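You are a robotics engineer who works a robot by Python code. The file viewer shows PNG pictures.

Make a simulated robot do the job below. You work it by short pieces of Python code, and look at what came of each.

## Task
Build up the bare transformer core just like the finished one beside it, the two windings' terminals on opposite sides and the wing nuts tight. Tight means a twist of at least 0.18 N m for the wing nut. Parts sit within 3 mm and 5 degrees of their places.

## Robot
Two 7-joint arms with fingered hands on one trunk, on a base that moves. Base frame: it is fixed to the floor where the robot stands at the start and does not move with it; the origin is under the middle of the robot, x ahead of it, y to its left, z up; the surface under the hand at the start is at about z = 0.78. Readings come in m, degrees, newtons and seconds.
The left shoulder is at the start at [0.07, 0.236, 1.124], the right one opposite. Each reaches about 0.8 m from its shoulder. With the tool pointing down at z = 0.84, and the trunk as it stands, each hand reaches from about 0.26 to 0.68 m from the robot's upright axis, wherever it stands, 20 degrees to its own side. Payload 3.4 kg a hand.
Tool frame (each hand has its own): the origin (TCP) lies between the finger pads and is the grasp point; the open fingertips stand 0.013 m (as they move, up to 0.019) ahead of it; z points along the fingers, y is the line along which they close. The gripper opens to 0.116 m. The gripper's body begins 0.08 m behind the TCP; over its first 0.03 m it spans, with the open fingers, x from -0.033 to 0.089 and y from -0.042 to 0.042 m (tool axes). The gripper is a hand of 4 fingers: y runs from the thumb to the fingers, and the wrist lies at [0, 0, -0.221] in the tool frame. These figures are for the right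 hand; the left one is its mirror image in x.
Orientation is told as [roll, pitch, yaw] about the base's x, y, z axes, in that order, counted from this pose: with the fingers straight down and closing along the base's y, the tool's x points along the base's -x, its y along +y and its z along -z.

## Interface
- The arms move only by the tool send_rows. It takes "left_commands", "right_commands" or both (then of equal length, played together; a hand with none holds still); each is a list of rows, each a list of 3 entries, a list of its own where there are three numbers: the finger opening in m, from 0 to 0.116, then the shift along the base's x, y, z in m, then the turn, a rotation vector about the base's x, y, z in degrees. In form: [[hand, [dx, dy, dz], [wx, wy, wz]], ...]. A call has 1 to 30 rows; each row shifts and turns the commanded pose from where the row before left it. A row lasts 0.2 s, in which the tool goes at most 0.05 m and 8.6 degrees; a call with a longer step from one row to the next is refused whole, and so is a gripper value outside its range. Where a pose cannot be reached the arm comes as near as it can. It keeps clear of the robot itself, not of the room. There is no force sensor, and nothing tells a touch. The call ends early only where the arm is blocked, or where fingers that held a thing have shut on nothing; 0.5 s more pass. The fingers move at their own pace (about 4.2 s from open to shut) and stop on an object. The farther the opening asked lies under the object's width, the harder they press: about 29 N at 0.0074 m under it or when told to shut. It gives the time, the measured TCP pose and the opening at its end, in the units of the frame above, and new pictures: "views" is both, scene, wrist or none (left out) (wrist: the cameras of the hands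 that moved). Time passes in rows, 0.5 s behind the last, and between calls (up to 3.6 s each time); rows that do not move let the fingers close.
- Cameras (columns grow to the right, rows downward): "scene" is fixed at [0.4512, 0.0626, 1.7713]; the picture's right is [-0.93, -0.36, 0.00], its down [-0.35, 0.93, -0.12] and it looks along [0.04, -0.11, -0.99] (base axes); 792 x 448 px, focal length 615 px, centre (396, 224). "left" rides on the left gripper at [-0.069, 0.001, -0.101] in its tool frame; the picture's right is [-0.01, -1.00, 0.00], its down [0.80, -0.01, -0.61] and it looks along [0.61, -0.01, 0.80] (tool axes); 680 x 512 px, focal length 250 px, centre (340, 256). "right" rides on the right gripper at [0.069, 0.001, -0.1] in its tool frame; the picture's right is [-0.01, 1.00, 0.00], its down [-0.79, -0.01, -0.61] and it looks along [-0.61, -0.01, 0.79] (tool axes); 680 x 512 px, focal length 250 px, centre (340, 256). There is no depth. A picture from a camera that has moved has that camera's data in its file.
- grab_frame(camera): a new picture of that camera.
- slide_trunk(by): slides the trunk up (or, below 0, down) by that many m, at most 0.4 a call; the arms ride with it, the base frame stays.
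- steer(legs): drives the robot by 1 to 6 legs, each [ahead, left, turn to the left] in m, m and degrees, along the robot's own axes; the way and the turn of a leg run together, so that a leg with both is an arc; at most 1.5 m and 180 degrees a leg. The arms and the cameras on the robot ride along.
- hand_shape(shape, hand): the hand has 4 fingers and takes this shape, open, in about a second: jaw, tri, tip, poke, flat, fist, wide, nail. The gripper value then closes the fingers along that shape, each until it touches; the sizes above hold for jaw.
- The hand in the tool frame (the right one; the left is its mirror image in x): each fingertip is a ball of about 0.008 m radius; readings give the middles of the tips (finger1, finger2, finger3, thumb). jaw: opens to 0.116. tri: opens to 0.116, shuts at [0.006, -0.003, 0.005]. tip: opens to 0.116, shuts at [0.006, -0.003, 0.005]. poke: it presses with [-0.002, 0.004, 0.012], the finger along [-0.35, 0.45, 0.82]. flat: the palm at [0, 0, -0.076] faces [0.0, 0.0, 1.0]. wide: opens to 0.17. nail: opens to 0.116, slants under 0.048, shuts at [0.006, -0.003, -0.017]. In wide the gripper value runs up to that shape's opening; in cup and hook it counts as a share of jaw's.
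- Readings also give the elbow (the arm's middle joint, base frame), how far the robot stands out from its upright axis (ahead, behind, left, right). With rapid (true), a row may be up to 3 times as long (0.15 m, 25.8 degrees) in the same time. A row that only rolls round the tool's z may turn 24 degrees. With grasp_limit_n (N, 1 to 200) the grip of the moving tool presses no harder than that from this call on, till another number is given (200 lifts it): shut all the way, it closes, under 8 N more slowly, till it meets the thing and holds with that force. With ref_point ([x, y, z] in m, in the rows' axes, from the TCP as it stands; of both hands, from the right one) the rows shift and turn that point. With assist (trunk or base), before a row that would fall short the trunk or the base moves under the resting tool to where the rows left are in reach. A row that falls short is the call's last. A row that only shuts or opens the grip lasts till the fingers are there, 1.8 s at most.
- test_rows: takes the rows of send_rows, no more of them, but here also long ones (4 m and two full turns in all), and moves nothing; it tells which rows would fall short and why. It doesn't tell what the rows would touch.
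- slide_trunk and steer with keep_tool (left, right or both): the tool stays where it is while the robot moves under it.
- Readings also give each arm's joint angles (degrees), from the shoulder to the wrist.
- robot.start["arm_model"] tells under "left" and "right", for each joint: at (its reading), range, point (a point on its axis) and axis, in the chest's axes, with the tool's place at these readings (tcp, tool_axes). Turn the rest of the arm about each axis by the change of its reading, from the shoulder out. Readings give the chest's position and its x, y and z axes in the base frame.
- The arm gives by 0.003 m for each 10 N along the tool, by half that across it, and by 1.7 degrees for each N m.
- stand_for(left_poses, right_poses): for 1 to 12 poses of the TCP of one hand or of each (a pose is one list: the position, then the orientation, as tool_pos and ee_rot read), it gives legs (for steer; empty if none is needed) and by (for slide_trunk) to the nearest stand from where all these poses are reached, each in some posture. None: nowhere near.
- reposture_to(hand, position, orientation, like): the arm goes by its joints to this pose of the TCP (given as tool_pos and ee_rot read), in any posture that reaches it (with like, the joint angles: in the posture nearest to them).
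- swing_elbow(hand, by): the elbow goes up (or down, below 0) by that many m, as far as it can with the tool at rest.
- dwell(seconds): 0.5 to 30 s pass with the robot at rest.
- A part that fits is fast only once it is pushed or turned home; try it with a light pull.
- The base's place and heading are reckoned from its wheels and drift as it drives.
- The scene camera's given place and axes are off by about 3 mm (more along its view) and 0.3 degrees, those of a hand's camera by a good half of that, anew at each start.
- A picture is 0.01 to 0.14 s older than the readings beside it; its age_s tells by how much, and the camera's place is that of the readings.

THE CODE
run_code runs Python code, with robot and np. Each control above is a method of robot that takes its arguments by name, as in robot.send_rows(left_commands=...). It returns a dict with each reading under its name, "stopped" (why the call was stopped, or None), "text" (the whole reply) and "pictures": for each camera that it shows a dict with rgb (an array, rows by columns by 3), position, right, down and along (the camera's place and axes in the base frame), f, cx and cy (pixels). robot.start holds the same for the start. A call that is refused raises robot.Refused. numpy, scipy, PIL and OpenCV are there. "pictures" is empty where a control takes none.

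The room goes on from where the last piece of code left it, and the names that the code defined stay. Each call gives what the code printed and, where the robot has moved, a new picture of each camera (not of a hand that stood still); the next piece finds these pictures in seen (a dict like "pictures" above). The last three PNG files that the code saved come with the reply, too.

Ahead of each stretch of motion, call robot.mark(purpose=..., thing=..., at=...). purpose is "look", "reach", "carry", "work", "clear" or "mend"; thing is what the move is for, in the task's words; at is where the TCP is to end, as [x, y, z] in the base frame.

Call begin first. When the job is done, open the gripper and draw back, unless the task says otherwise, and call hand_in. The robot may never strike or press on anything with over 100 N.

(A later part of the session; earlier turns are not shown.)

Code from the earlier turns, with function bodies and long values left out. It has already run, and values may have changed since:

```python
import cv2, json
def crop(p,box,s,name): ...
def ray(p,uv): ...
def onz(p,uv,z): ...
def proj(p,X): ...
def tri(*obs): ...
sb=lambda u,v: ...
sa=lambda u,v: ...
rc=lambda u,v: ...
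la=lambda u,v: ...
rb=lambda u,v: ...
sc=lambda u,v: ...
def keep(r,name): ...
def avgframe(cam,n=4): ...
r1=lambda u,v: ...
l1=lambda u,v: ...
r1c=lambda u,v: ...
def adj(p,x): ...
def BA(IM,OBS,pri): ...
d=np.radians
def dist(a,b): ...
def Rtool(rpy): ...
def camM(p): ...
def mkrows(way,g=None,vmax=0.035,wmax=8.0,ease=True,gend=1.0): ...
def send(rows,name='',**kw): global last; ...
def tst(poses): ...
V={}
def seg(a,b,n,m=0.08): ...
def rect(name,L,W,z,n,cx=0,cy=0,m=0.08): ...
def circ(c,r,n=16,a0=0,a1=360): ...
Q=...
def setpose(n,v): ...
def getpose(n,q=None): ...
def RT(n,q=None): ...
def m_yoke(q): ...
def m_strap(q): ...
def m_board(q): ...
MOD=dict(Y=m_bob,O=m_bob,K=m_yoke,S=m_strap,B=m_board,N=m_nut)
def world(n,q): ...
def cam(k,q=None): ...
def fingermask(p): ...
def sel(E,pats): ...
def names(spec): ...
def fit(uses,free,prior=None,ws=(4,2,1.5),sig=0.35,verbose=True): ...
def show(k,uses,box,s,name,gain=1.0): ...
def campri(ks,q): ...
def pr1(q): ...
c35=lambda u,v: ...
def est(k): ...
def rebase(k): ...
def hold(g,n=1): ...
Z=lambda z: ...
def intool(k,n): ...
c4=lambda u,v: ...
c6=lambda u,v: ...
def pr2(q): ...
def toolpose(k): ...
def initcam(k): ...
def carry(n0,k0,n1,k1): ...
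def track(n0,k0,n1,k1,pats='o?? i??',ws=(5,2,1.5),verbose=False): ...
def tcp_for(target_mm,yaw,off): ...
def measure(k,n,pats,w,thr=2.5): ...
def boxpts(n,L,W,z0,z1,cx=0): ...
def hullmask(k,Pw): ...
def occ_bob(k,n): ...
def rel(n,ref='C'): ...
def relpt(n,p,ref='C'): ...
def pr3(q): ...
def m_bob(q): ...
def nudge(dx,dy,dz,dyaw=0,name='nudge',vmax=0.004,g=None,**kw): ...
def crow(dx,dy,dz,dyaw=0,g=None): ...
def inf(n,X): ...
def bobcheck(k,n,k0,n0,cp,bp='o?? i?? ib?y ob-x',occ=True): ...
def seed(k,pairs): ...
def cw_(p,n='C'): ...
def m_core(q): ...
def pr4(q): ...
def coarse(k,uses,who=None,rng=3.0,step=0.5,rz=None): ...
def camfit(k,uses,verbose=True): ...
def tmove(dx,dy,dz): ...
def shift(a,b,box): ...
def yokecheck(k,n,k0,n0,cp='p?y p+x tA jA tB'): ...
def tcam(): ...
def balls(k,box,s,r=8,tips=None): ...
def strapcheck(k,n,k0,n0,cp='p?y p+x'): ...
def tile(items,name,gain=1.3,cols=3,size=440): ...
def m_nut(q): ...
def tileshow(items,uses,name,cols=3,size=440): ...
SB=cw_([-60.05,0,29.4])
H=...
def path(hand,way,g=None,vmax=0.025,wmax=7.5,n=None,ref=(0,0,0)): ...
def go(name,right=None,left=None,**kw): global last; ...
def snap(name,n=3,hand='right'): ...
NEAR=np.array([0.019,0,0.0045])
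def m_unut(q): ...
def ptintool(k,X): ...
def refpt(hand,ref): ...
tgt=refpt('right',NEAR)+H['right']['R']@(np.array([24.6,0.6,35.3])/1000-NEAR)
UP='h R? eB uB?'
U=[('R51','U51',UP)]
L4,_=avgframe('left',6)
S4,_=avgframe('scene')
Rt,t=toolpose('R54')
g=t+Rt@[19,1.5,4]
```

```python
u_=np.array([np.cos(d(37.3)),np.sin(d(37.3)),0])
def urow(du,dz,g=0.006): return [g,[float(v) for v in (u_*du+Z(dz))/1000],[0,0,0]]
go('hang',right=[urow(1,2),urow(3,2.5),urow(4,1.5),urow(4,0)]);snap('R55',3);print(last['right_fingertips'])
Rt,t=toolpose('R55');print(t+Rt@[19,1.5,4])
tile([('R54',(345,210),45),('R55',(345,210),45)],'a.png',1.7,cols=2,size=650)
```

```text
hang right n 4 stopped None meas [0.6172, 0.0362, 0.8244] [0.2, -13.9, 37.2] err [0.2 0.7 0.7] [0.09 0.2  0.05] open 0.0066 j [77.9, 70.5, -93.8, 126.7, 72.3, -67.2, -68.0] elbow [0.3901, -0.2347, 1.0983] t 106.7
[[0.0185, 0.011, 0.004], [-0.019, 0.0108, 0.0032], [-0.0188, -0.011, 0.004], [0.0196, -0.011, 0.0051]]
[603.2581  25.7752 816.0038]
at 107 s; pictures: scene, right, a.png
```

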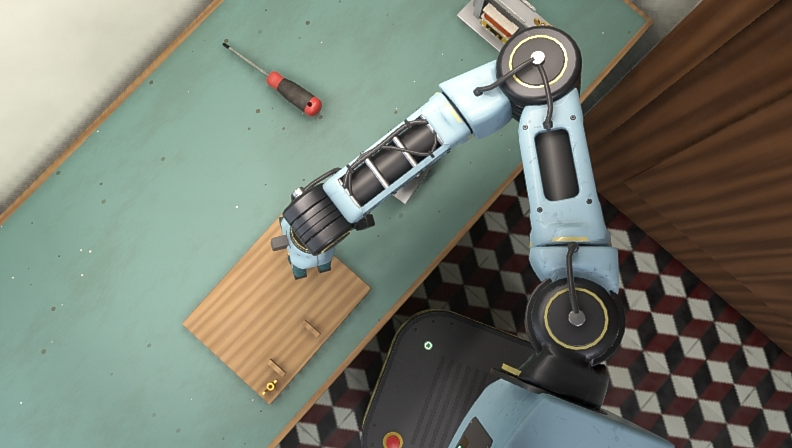

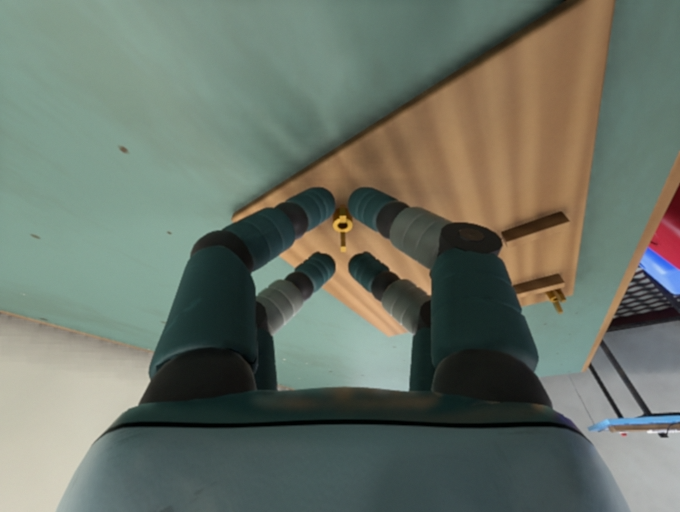

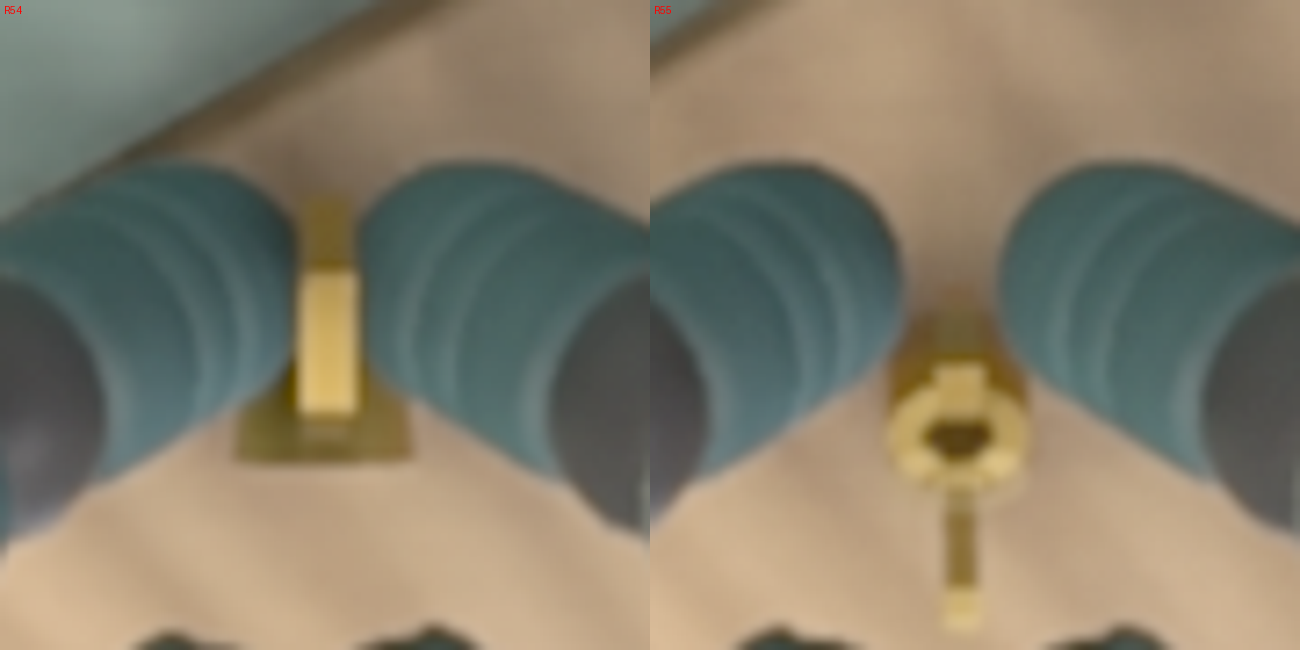

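```python
snap('R56',4)
Q.update(wk=16.,wb=1.4)
def m_nut(q):
    E={'h':circ([0,0,0],q['nr'],12),'R+':circ([0,0,0],q['nR'],6,40,140),'R-':circ([0,0,0],q['nR'],6,220,320)}
    for i in range(8): E['B%d'%i]=circ([0,0,-q['nH']],q['uR'],3,45*i+7,45*i+38)
    for s,sn in((1,'A'),(-1,'B')):
        E.update(rect('w'+sn,q['w1']-q['w0'],q['wt'],q['wz'],3,cx=s*(q['w0']+q['w1'])/2,m=.25))
        E['k'+sn]=seg([s*q['wk'],-q['wt']/2,q['wb']],[s*q['wk'],q['wt']/2,q['wb']],3,.25)
        E['c'+sn]=seg([s*q['wc'],-q['wt']/2,q['wcz']],[s*q['wc'],q['wt']/2,q['wcz']],3,.25)
        for t,tn in((1,'+'),(-1,'-')):
            E['v'+sn+tn]=seg([s*q['wk'],t*q['wt']/2,q['wb']],[s*q['w1'],t*q['wt']/2,q['wz']],3,.25)
            E['f'+sn+tn]=seg([s*q['wk'],t*q['wt']/2,q['wb']],[s*q['wc'],t*q['wt']/2,q['wcz']],4,.2)
            E['d'+sn+tn]=seg([s*q['nR'],t*q['wt']/2,q['wi']],[s*q['w0'],t*q['wt']/2,q['wz']],5,.2)
    return E
Q.update(wc=11.7,wcz=-6.,nH=9.)
MOD['N']=m_nut
UN=[(k,'N2','B5 B6 kB cB vB+ fB+ vB- fB-') for k in('R3','R5')]+[('R4','N2','B5 B6 cB')]
tileshow([('R3','N2',30),('R4','N2',45),('R5','N2',45),('R15','N1',35),('R6','N2',15),('L1','N2',20)],[(k,n,'w* k? c? v?? f?? B? R?') for k,n in[('R3','N2'),('R4','N2'),('R5','N2'),('R15','N1'),('R6','N2'),('L1','N2')]],'b.png',size=480)
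Xn=onz(cam('R56'),(343,226.5),796);setpose('N56',np.r_[Xn,0,0,38]);NH='h R? wA* wB?y wB-x dA?'
U=[('R56','N56',NH)];coarse('R56',U,'N56',rng=2,step=.25,rz=0);fit(U,'N56:xyc',ws=(2,1.5));show('R56',[('R56','N56','*')],(305,195,380,265),12,'a.png',1.4)
print('screwdriver end',onz(cam('S3'),(322,110),795))
```

```text
R56 N56 n 55 mad 0.11 wA+x:-0.5 wB-x:0.8 wB+y:0.5
   N56.x=629.10(0.07) N56.y=44.93(0.06) N56.c=38.22(0.28)
screwdriver end [ 678.7134 -186.3087  795.    ]
at 107 s; pictures: b.png, a.png
```

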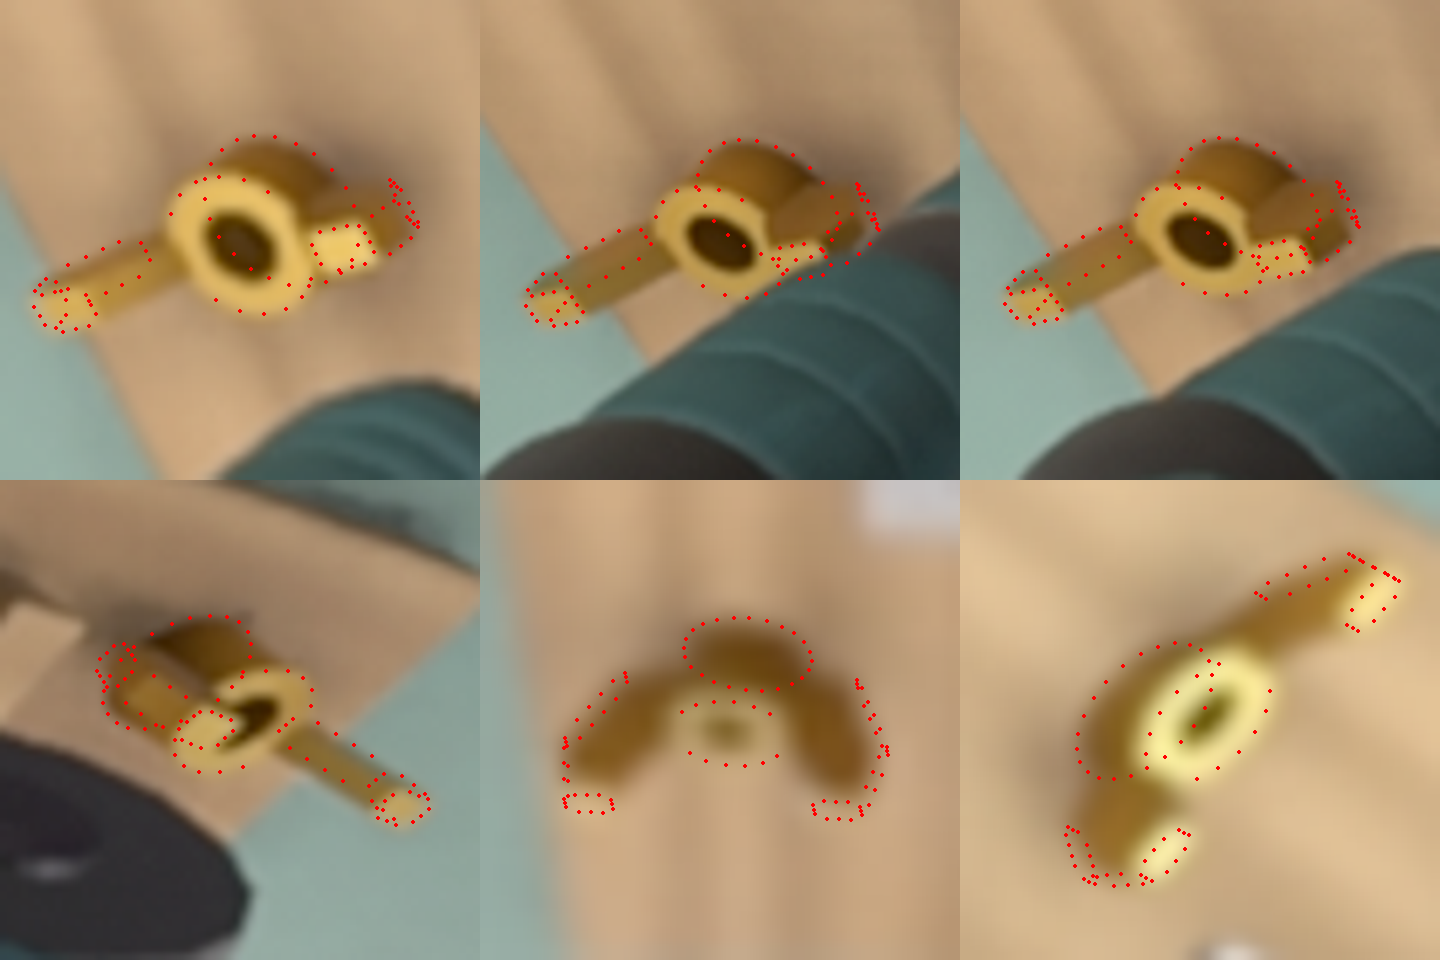

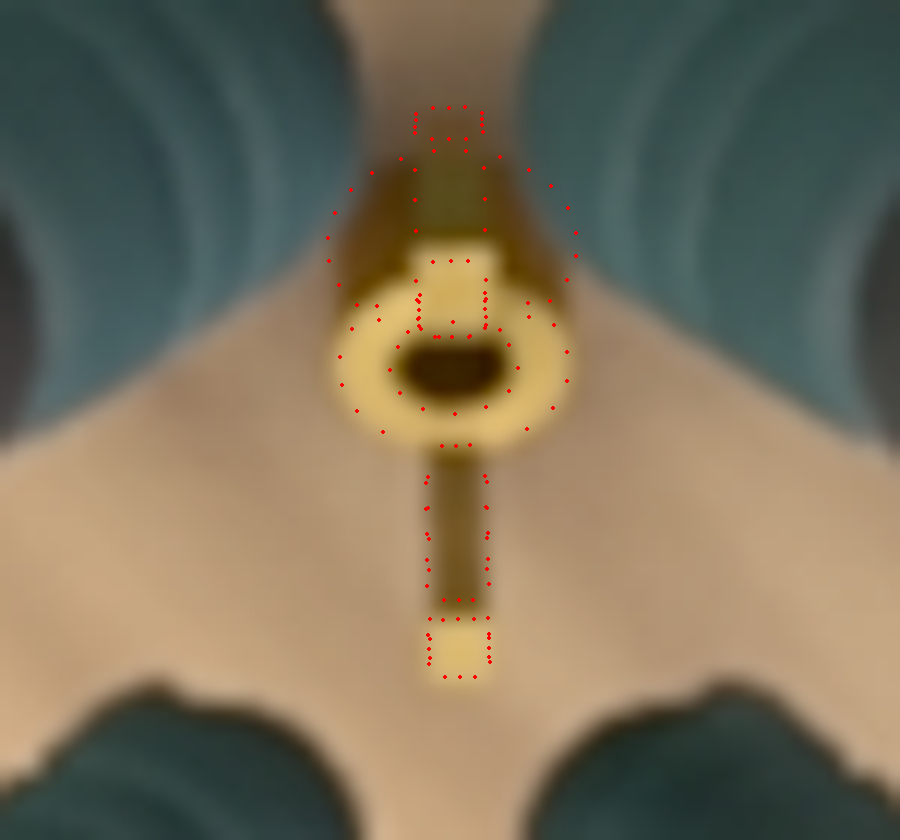

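```python
Q['wk']=15.7;Q['wc']=10.8
Q['N56.z']=795.7;fit([('R56','N56',NH)],'N56:xyc',ws=(2,1.5))
o=ptintool('R56',cw_([-11.7,0,3.0],'N56'));tgt=H['right']['p']+H['right']['R']@o/1000
robot.mark(purpose='mend',thing='wing nut',at=[0.635,0.049,0.803])
go('toN2b',right=path('right',[(tgt+[-0.003,-0.002,0.011],Rtool([0,-3,38.2])),(tgt,Rtool([0,0,38.2]))],g=0.016,vmax=0.008,ref=NEAR));snap('R57',4)
def nutloc(k,n,n0,pats=NH,z=None,rng=3):
    setpose(n,getpose(n0))
    if z is not None: Q[n+'.z']=z
    U=[(k,n,pats)];coarse(k,U,n,rng=rng,step=.25,rz=0);fit(U,n+':xyc',ws=(2,1.5));print(n,'in tool',*intool(k,n))
nutloc('R57','N57','N56');print(last['right_fingertips']);show('R57',[('R57','N57','*')],(290,170,395,275),9,'a.png',1.4)
setpose('Nx',getpose('N57'));fit([('R57','Nx',NH)],'Nx:xyzc',ws=(1.5,));print(intool('R57','Nx'))
```

```text
R56 N56 n 55 mad 0.11 wA+x:-0.5 wB-x:0.9 wB+y:0.5
   N56.x=629.34(0.07) N56.y=45.11(0.06) N56.c=38.24(0.28)
toN2b right n 5 stopped None meas [0.6342, 0.0497, 0.8044] [0.1, -0.1, 38.4] err [ 0.2 -0.2  2. ] [ 0.14 -0.02  0.2 ] open 0.0168 j [80.3, 54.1, -96.4, 111.4, 79.3, -78.8, -69.2] elbow [0.4553, -0.1896, 1.0895] t 108.5
R57 N57 n 55 mad 0.11 wA+x:0.6 wB-x:-0.6
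   N57.x=627.86(0.04) N57.y=43.71(0.04) N57.c=38.39(0.20)
N57 in tool [ 8.9088 -0.6499  6.4599] [-0.1124 -0.0354 -0.22  ]
[[0.0186, 0.0164, 0.0043], [-0.0185, 0.0162, 0.0041], [-0.0187, -0.0164, 0.0048], [0.0188, -0.0155, 0.0052]]
R57 Nx n 55 mad 0.08 
   Nx.x=628.68(0.20) Nx.y=44.36(0.16) Nx.z=793.94(0.42) Nx.c=38.39(0.20)
(array([ 7.8627, -0.6593,  8.2235]), array([-0.1124, -0.0354, -0.2213]))
at 108 s; pictures: scene, right, a.png
```

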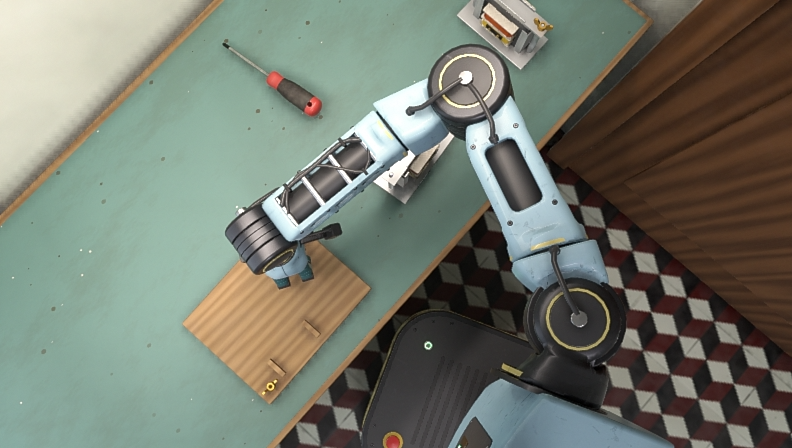

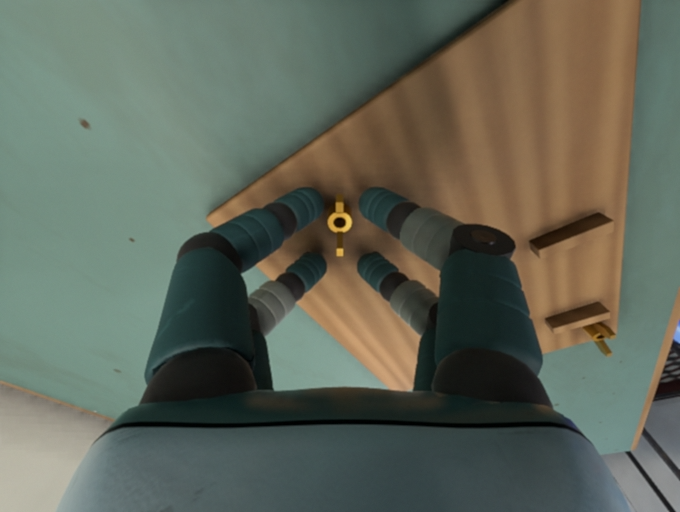

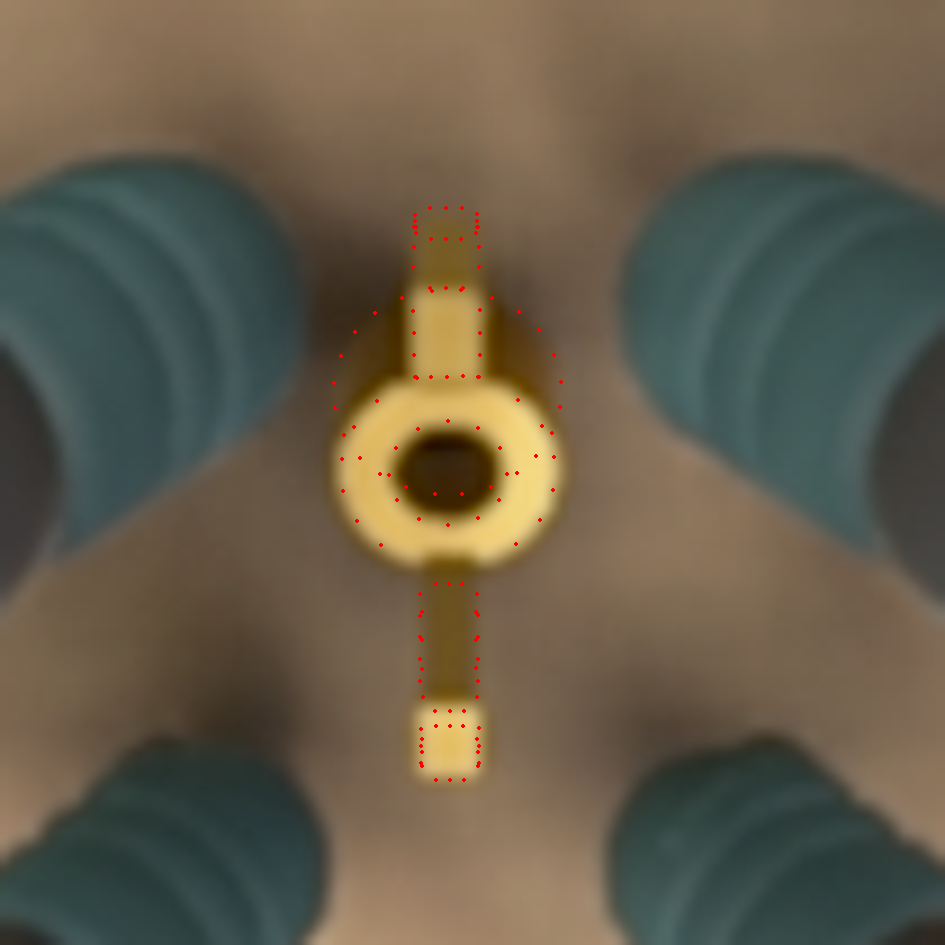

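```python
go('gripN2b',right=hold(0.0,2),grasp_limit_n=10);snap('R58',3);print(last['right_fingertips'])
go('liftN2b',right=[[0.0,[0,0,0.003],[0,0,0]],[0.0,[0,0,0.003],[0,0,0]]]);snap('R59',3);print(last['right_fingertips'])
tile([(k,(342,228),55) for k in('R57','R58','R59')],'a.png',1.4,size=480)
```

```text
gripN2b right n 2 stopped None meas [0.6343, 0.0494, 0.8046] [0.0, -0.1, 38.4] err [ 0.3 -0.5  2.2] [ 0.06 -0.08  0.2 ] open 0.0001 j [80.3, 54.2, -96.4, 111.5, 79.3, -78.9, -69.2] elbow [0.4553, -0.1896, 1.0895] t 110.2
[[0.0195, 0.0089, 0.0038], [-0.019, 0.006, 0.0024], [-0.019, -0.0052, 0.0037], [0.0189, -0.0056, 0.0042]]
liftN2b right n 2 stopped None meas [0.6349, 0.0503, 0.8104] [0.0, -0.1, 38.4] err [0.9 0.4 2. ] [ 0.06 -0.08  0.2 ] open 0.0001 j [80.9, 54.4, -95.9, 111.7, 79.9, -79.6, -69.3] elbow [0.4529, -0.1912, 1.0899] t 111.0
[[0.0195, 0.0089, 0.0038], [-0.019, 0.006, 0.0024], [-0.019, -0.0052, 0.0037], [0.0189, -0.0056, 0.0042]]
at 111 s; pictures: scene, right, a.png
```

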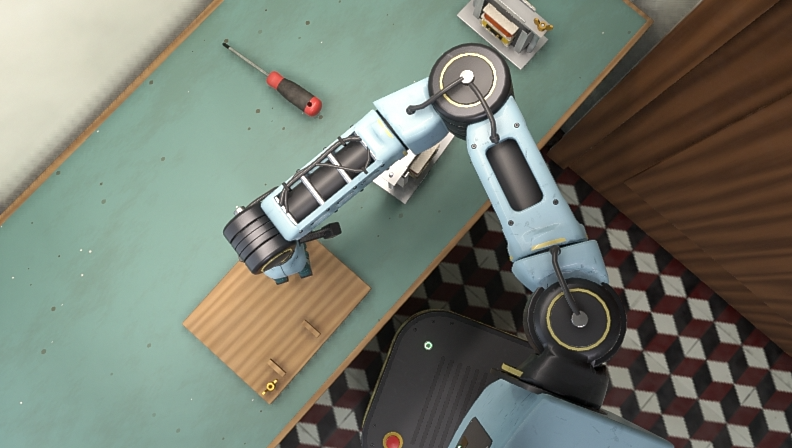

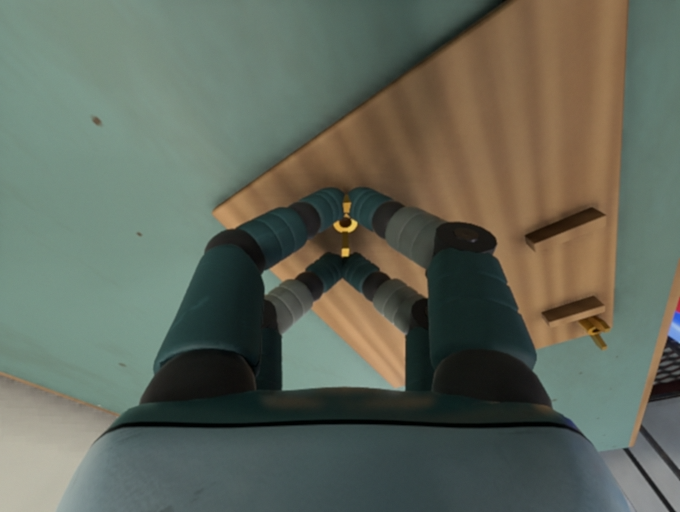

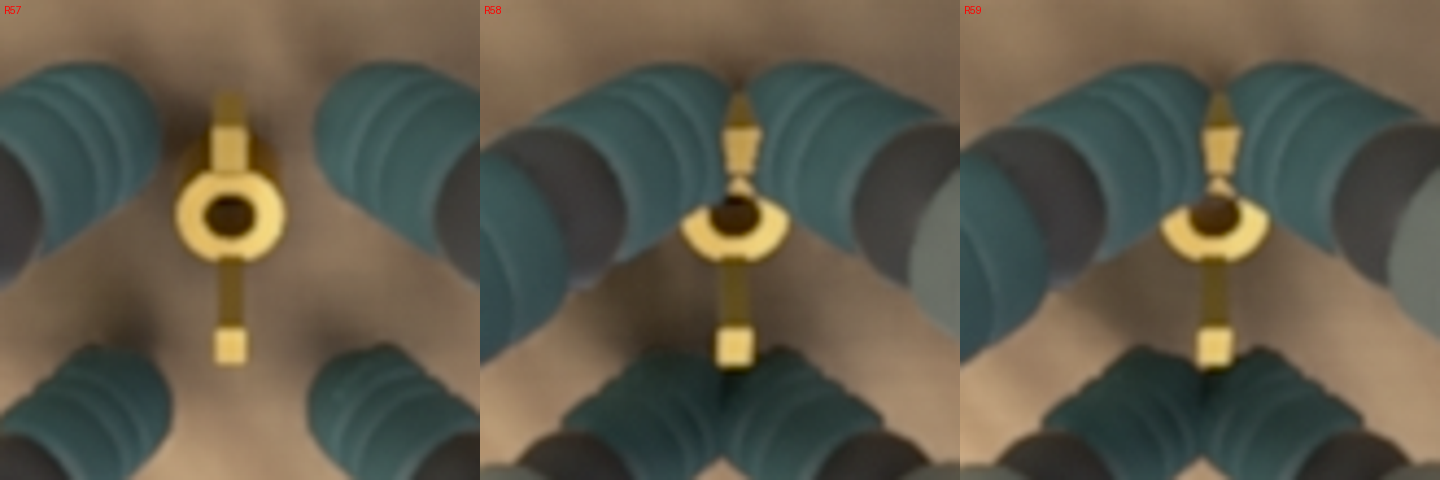

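```python
_m_nut=m_nut
def m_nut(q):
    E=_m_nut(q);E['Q+']=circ([0,0,0],q['nR'],5,25,70);E['Q-']=circ([0,0,0],q['nR'],5,290,335);E['hq']=circ([0,0,0],q['nr'],7,-70,70);return E
MOD['N']=m_nut
ND='hq Q? wA* wB-x dA? wB?y'
def nuthand(k,n,k0,n0,free='xyabc'):
    carry(n0,k0,n,k);U=[(k,n,ND)];coarse(k,U,n,rng=3,step=.25,rz=0);fit(U,n+':'+free,ws=(2,1.5),verbose=False);print(n,'in tool',*intool(k,n),'base',ptintool(k,cw_([0,0,-9],n)))
nuthand('R58','N58','R57','Nx','xyac');nuthand('R59','N59','R58','N58','xyac')
robot.mark(purpose='carry',thing='wing nut',at=[0.499,-0.220,0.889])
go('carryN2b',right=path('right',[([0.612,-0.085,0.812],Rtool([0,0,70]))],vmax=0.018));snap('R60');print(last['right_fingertips']);nuthand('R60','N60','R59','N59','xyac')
show('R60',[('R60','N60',ND)],(290,170,395,275),9,'a.png',1.4)
```

```text
N58 in tool [7.8203 2.1312 8.2264] [-0.9599 -0.0368 -1.5739] base [ 7.8186  1.9803 17.2251]
N59 in tool [7.8142 2.1474 8.2264] [-0.8615 -0.0364 -1.2607] base [ 7.8115  2.012  17.2254]
carryN2b right n 9 stopped None meas [0.6133, -0.0859, 0.8115] [-0.1, 0.1, 70.0] err [ 1.3 -0.9 -0.5] [-0.13 -0.06  0.  ] open 0.0001 j [79.8, 77.2, -95.1, 114.3, 81.3, -77.2, -121.3] elbow [0.3597, -0.2473, 1.108] t 114.0
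[[0.0195, 0.0089, 0.0038], [-0.019, 0.006, 0.0024], [-0.019, -0.0052, 0.0037], [0.0189, -0.0056, 0.0042]]
N60 in tool [7.8379 2.052  8.2267] [-1.1724 -0.0363 -1.2901] base [ 7.8363  1.8678 17.2248]
at 114 s; pictures: scene, right, a.png
```

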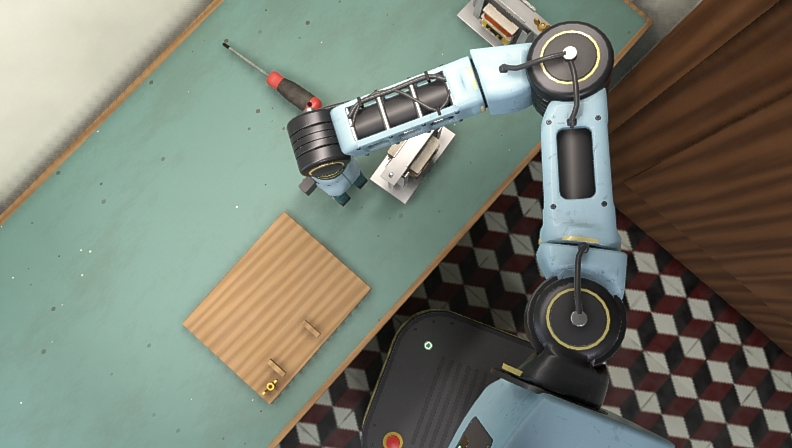

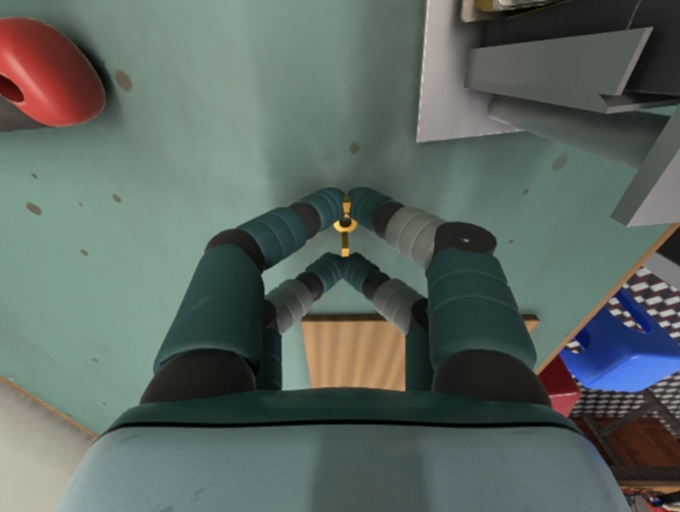

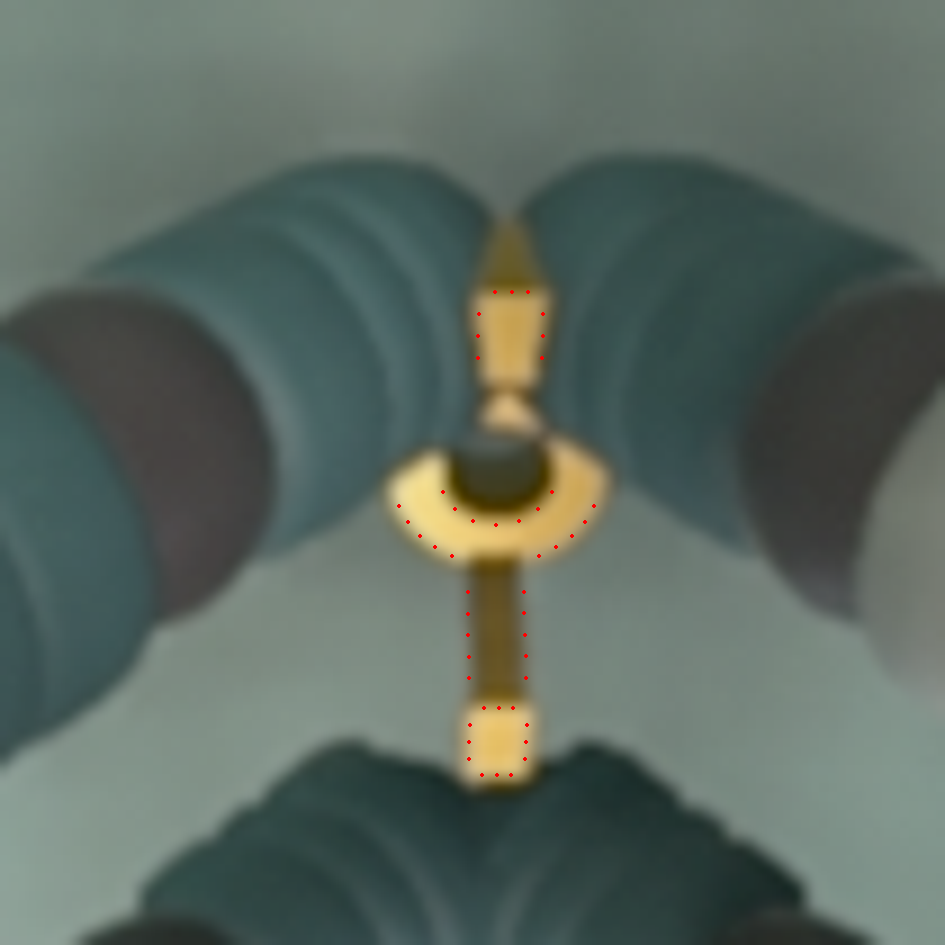

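```python
NB=np.array([7.9,1.9,17.3])/1000
go('overB',right=path('right',[([0.600,-0.135,0.868],Rtool([0,0,74])),([0.565,-0.19,0.889],Rtool([0,0,80])),(SB/1000+[0,0,0.010],Rtool([0,0,84])),(SB/1000+[0,0,0.004],Rtool([0,0,84]))],vmax=0.018,ref=NB));snap('R61');print(last['right_fingertips'])
def handmask(k):
    p=V[k];im=p['rgb'].astype(float);r_,g_,b_=im[...,0],im[...,1],im[...,2]
    m=((b_>1.45*r_+2)&(g_>1.3*r_)).astype(np.uint8);m=cv2.morphologyEx(m,cv2.MORPH_OPEN,np.ones((5,5),np.uint8));m[385:]=1;c=tcam()
    for t in np.array(p['rd']['right_fingertips'])*1000:
        a=proj(c,t);s=np.sign(t[1]);b=proj(c,[t[0],s*(38+.35*abs(t[1])),-28]);cv2.line(m,tuple(int(v) for v in a),tuple(int(v) for v in b),1,46 if t[0]>0 else 36)
    return cv2.dilate(m,np.ones((7,7),np.uint8))>0
def corefit(k,n=None,cp='p?y p-x tA',extra=(('O26','o?y o-x'),),verbose=True):
    m=handmask(k)
    if n: m|=hullmask(k,boxpts(n,34,15,8,-9))
    V[k]['occ']=m;V[k]['held']=(n,);U=[(k,'C',cp)]+[(k,a,b) for a,b in extra];camfit(k,U,verbose);return U
nuthand('R61','N61','R60','N60','xyac');U=corefit('R61','N61');nuthand('R61','N61','R60','N60','xyac')
print('base minus stud top',cw_([0,0,-9],'N61')-SB);show('R61',U+[('R61','N61',ND)],(250,120,430,360),5,'a.png',1.2);crop(V['R60'],(400,0,680,240),4,'b.png')
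```

```text
overB right n 15 stopped None meas [0.5004, -0.2198, 0.8982] [-0.1, 0.0, 84.2] err [-0.3  0.9  0.3] [-0.01 -0.1   0.2 ] open 0.0001 j [89.3, 113.0, -89.9, 123.7, 89.9, -89.3, -163.0] elbow [0.1947, -0.2521, 1.1259] t 117.4
[[0.0195, 0.0089, 0.0038], [-0.019, 0.006, 0.0024], [-0.019, -0.0052, 0.0037], [0.0189, -0.0056, 0.0042]]
N61 in tool [7.827  2.1345 8.2265] [-0.8481 -0.037  -1.0256] base [ 7.8236  2.0012 17.2255]
R61 C n 45 mad 0.14 
R61 O26 n 5 mad 0.18 
   R61.x=1.13(0.34) R61.y=-1.07(0.33) R61.z=-0.13(0.24) R61.a=0.03(0.09) R61.b=0.11(0.08) R61.c=0.14(0.08)
N61 in tool [7.827  2.1345 8.2266] [-0.8479 -0.0369 -1.0253] base [ 7.8236  2.0012 17.2256]
base minus stud top [0.3389 1.1299 5.7876]
at 117 s; pictures: scene, right, a.png, b.png
```

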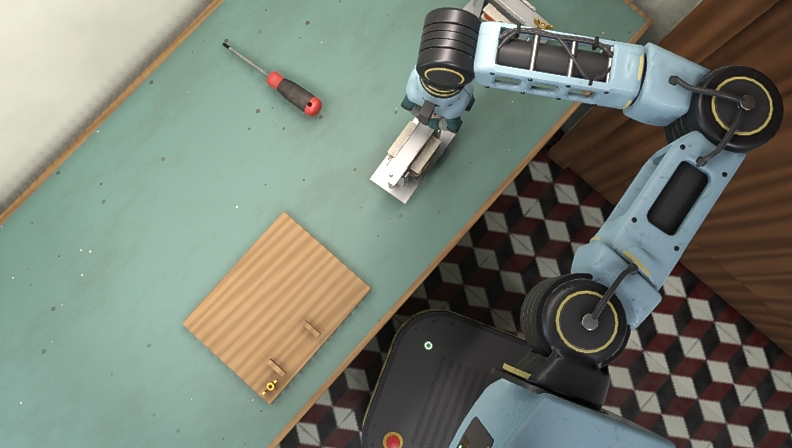

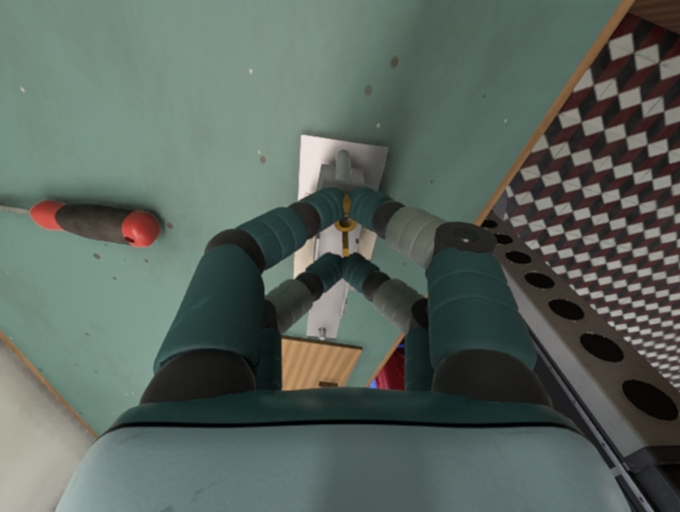

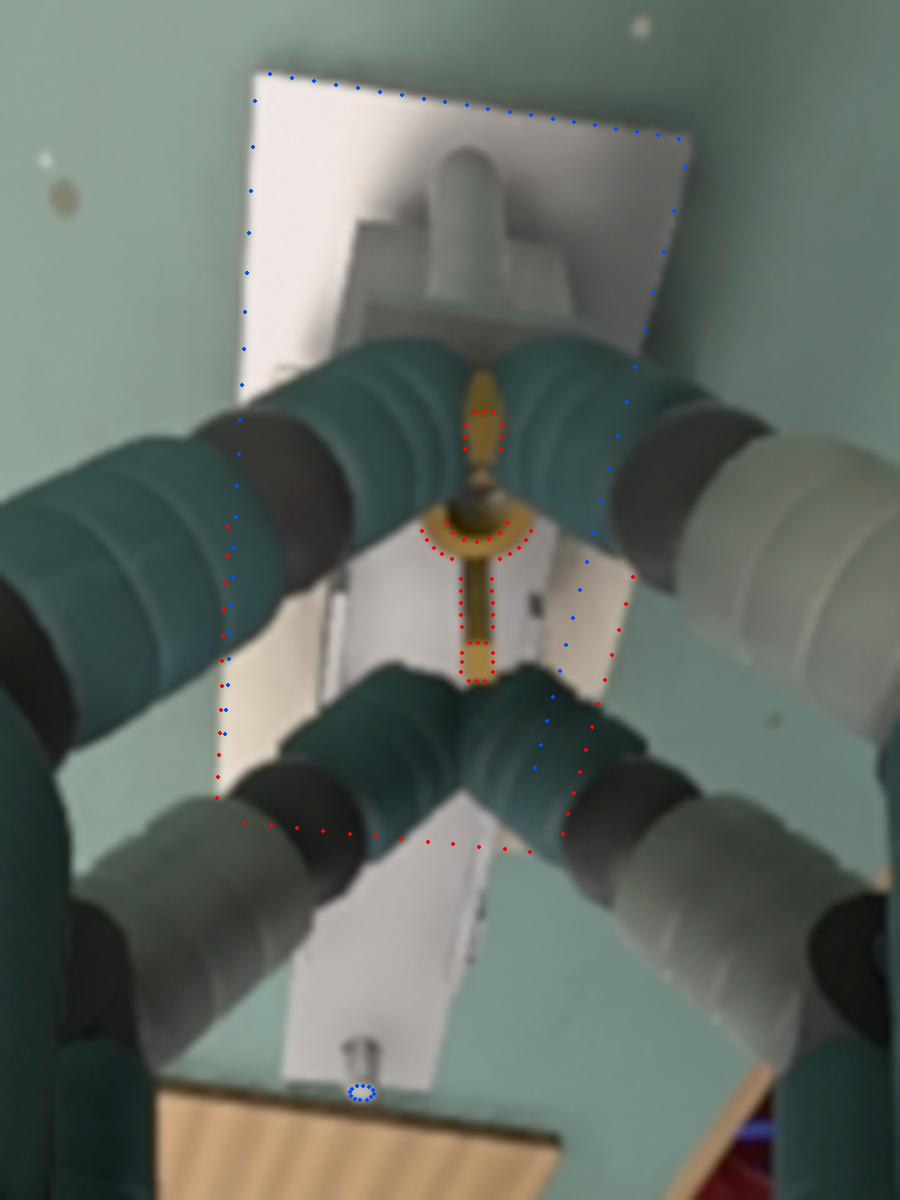

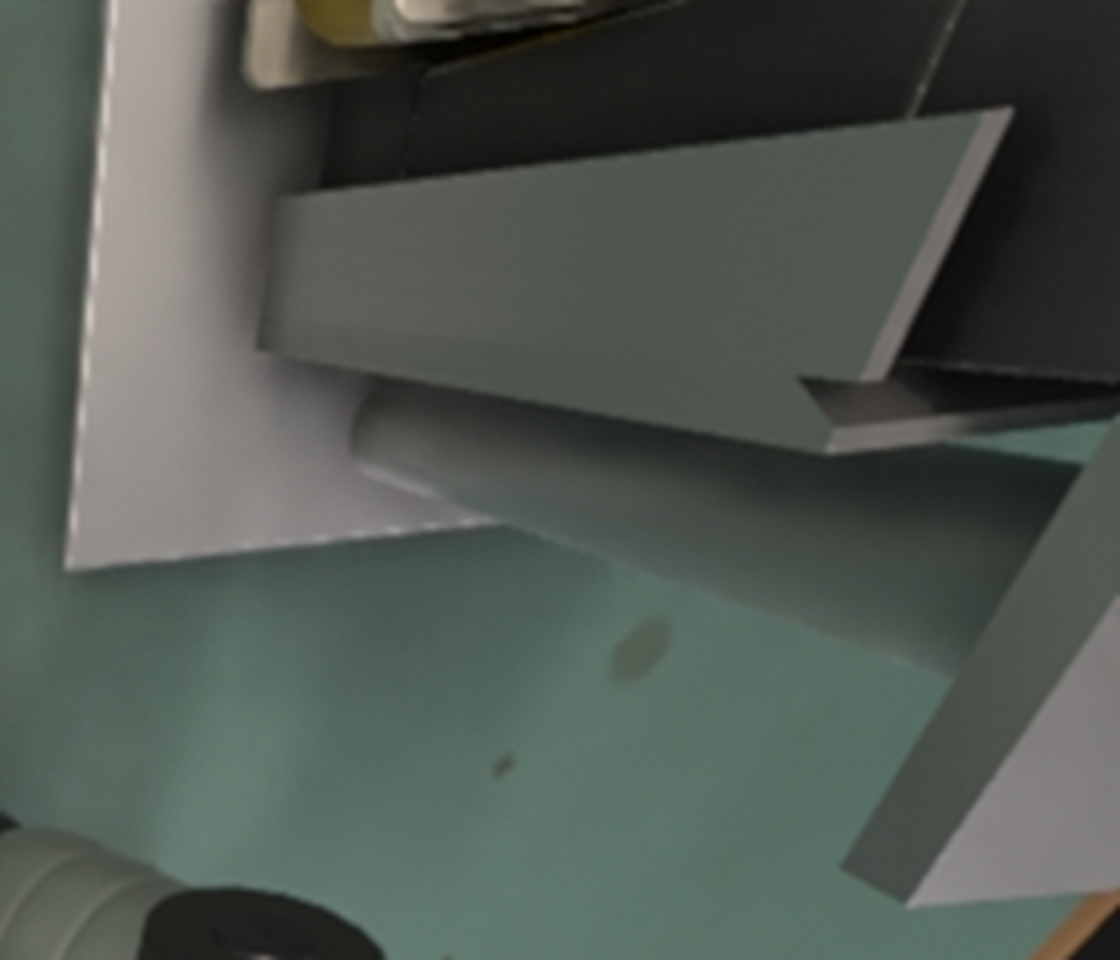

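```python
def wrow(dx,dy,dz,dyaw=0,g=None): return [float(H['right']['g'] if g is None else g),[float(dx)/1000,float(dy)/1000,float(dz)/1000],[0.,0.,float(dyaw)]]
def nutcheck(k,n,k0,n0,S_,cp='p?y p-x tA'):
    snap(k);nuthand(k,n,k0,n0,'xyac');U=corefit(k,n,cp,verbose=False);nuthand(k,n,k0,n0,'xyac');e=cw_([0,0,-9],n)-S_;print('base minus stud top',e,last['right_fingertips']);return e
go('alignB',right=[wrow(-0.35,-1.0,-2.5),wrow(0,0,-2)]);e=nutcheck('R62','N62','R61','N61',SB)
if np.hypot(e[0],e[1])<1.5:
    go('enterB',right=[wrow(-0.7*e[0],-0.7*e[1],-1),wrow(0,0,-1.5),wrow(0,0,-e[2]-0.5)]);e=nutcheck('R63','N63','R62','N62',SB)
tile([(k,(342,222),50) for k in('R61','R62','R63') if k in V],'a.png',1.4,size=480)
```

```text
alignB right n 2 stopped None meas [0.5007, -0.2218, 0.8944] [0.0, -0.1, 84.0] err [ 0.4 -0.1  1. ] [ 0.1  -0.01  0.  ] open 0.0001 j [88.8, 112.9, -90.5, 123.5, 89.5, -88.3, -163.1] elbow [0.1947, -0.2521, 1.1259] t 118.5
N62 in tool [7.7975 2.0983 8.2265] [-1.1489 -0.0367 -0.8843] base [ 7.7945  1.9178 17.2247]
N62 in tool [7.7975 2.0983 8.2266] [-1.1496 -0.0369 -0.8853] base [ 7.7945  1.9177 17.2248]
base minus stud top [ 0.4495 -0.0145  0.0066] [[0.0195, 0.0089, 0.0038], [-0.019, 0.006, 0.0024], [-0.019, -0.0052, 0.0037], [0.0189, -0.0056, 0.0042]]
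enterB right n 3 stopped None meas [0.5005, -0.2216, 0.8931] [0.0, -0.1, 84.0] err [0.5 0.1 2.7] [ 0.1  -0.01  0.  ] open 0.0001 j [88.6, 113.0, -90.8, 123.3, 89.3, -87.9, -163.3] elbow [0.1947, -0.2521, 1.1259] t 119.3
N63 in tool [7.5669 2.1945 8.2268] [-1.1701 -0.0371 -0.5541] base [ 7.5628  2.0107 17.2249]
N63 in tool [7.5667 2.1946 8.227 ] [-1.1725 -0.0366 -0.5563] base [ 7.5628  2.0104 17.2251]
base minus stud top [ 0.0113 -0.9351 -1.8761] [[0.0195, 0.0089, 0.0038], [-0.019, 0.006, 0.0024], [-0.019, -0.0052, 0.0037], [0.0189, -0.0056, 0.0042]]
at 119 s; pictures: scene, right, a.png
```

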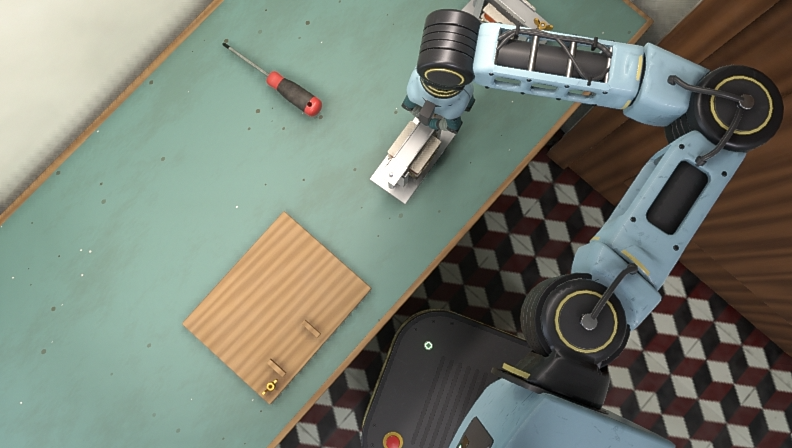

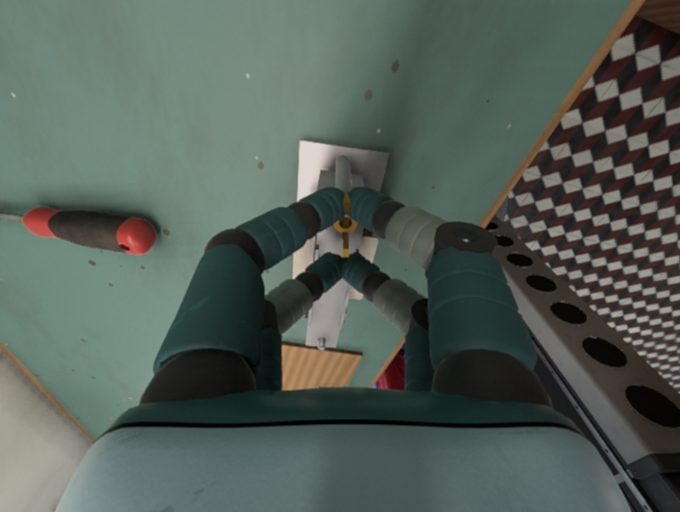

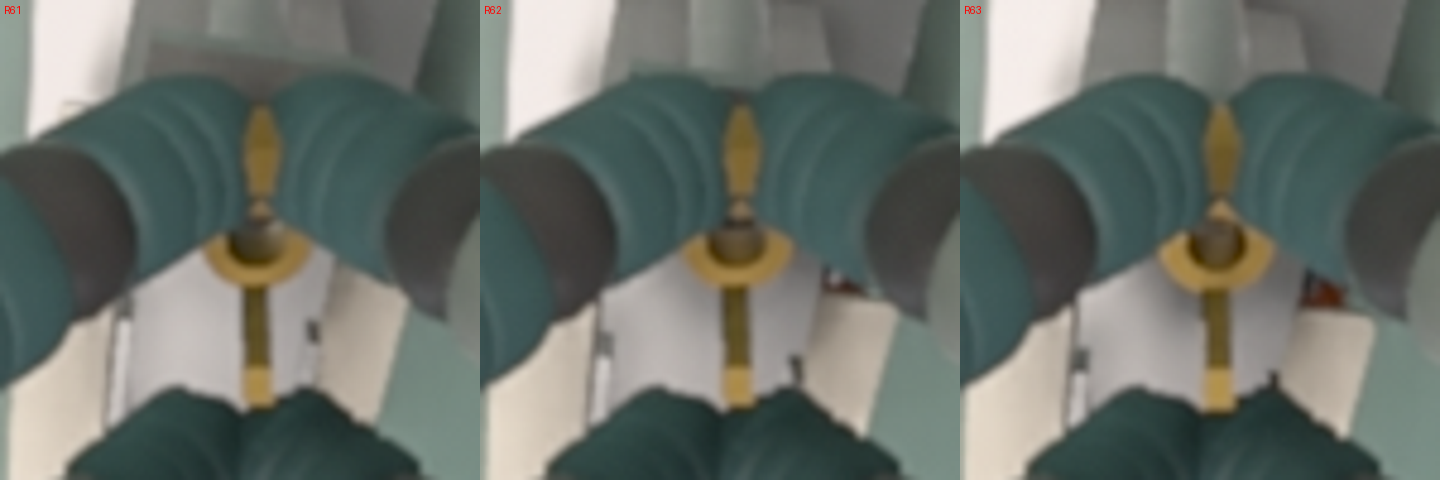

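```python
go('centreB',right=[wrow(0,1.0,0),wrow(0,0,-0.5)]);e=nutcheck('R64','N64','R63','N63',SB)
tile([(k,(342,222),50) for k in('R62','R63','R64') if k in V],'a.png',1.4,size=480)
```

```text
centreB right n 2 stopped None meas [0.4996, -0.2198, 0.8913] [-0.1, -0.1, 84.0] err [-0.4  0.9  1.4] [ 0.09 -0.11 -0.  ] open 0.0001 j [88.5, 113.1, -90.9, 123.7, 89.2, -87.6, -163.2] elbow [0.1949, -0.2507, 1.1244] t 120.0
N64 in tool [7.3991 2.0014 8.2274] [-1.3616 -0.0354 -1.2548] base [ 7.3982  1.7875 17.2249]
N64 in tool [7.399  2.0014 8.2276] [-1.3611 -0.035  -1.2543] base [ 7.3981  1.7875 17.225 ]
base minus stud top [-0.507  -0.1816 -2.6576] [[0.0195, 0.0089, 0.0038], [-0.019, 0.006, 0.0024], [-0.019, -0.0052, 0.0037], [0.0189, -0.0056, 0.0042]]
at 120 s; pictures: scene, a.png
```

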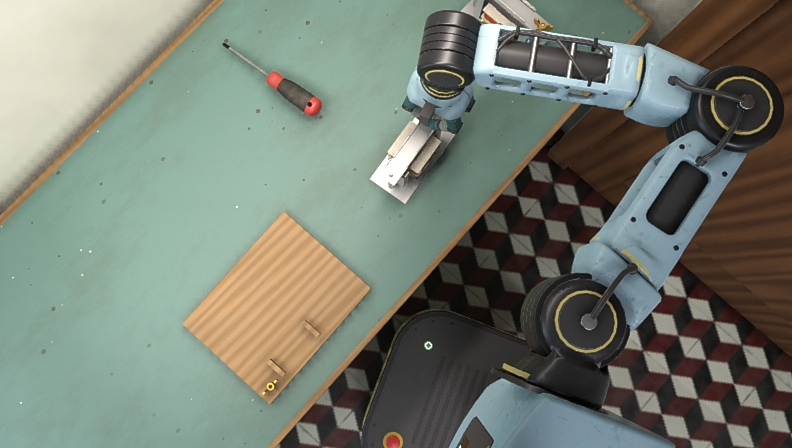

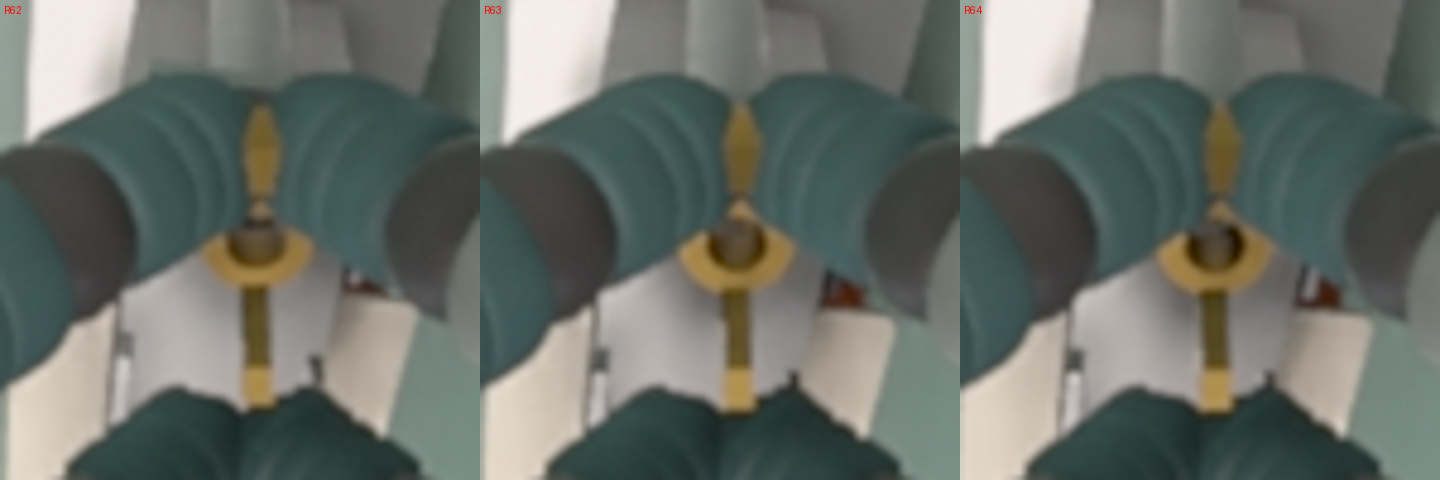

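```python
go('pressB',right=[wrow(0.4,0,-0.7),wrow(0,0,-0.8)]);e=nutcheck('R65','N65','R64','N64',SB)
def prof(k,u=346,w=2): return (V[k]['rgb'][190:265,u-w:u+w].astype(float)).mean(1)
for k in('R62','R63','R64','R65'):
    n='N'+k[1:];setpose('Nx',getpose(n));fit([(k,'Nx',ND)],'Nx:xyzabc',ws=(1.5,1.5),verbose=False);print(k,*intool(k,'Nx'),'tcp',toolpose(k)[1])
tile([(k,(342,222),50) for k in('R62','R64','R65') if k in V],'a.png',1.4,size=480)
```

```text
pressB right n 2 stopped None meas [0.4989, -0.2192, 0.8898] [0.0, -0.1, 84.0] err [-1.5  1.5  1.4] [ 0.1  -0.01  0.  ] open 0.0001 j [88.4, 112.9, -91.0, 123.6, 89.1, -87.5, -163.0] elbow [0.1951, -0.2505, 1.1261] t 120.5
N65 in tool [7.8127 1.9206 8.2279] [-1.531  -0.035  -1.2942] base [ 7.8126  1.6801 17.2247]
N65 in tool [7.8132 1.9206 8.227 ] [-1.5313 -0.0349 -1.2946] base [ 7.8132  1.68   17.2238]
base minus stud top [-0.0049  0.129  -3.9719] [[0.0195, 0.0089, 0.0038], [-0.019, 0.006, 0.0024], [-0.019, -0.0052, 0.0037], [0.0189, -0.0056, 0.0042]]
Traceback (most recent call last):
  File "code65", line 5, in <module>
    n='N'+k[1:];setpose('Nx',getpose(n));fit([(k,'Nx',ND)],'Nx:xyzabc',ws=(1.5,1.5),verbose=False);print(k,*intool(k,'Nx'),'tcp',toolpose(k)[1])
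                                         ~~~^^^^^^^^^^^^^^^^^^^^^^^^^^^^^^^^^^^^^^^^^^^^^^^^^^^^^^
  File "code10", line 86, in fit
    x0=np.array([Q[a] for a in fr]);s=least_squares(f,x0,max_nfev=15);Q.update(zip(fr,map(float,s.x)))
                                      ~~~~~~~~~~~~~^^^^^^^^^^^^^^^^^^
  File "code10", line 84, in f
    r_=np.concatenate(rs)/sig;r_=np.sign(r_)*np.sqrt(2.25*np.log1p(r_**2/2.25))
       ~~~~~~~~~~~~~~^^^^
ValueError: need at least one array to concatenate
at 121 s; pictures: scene
```

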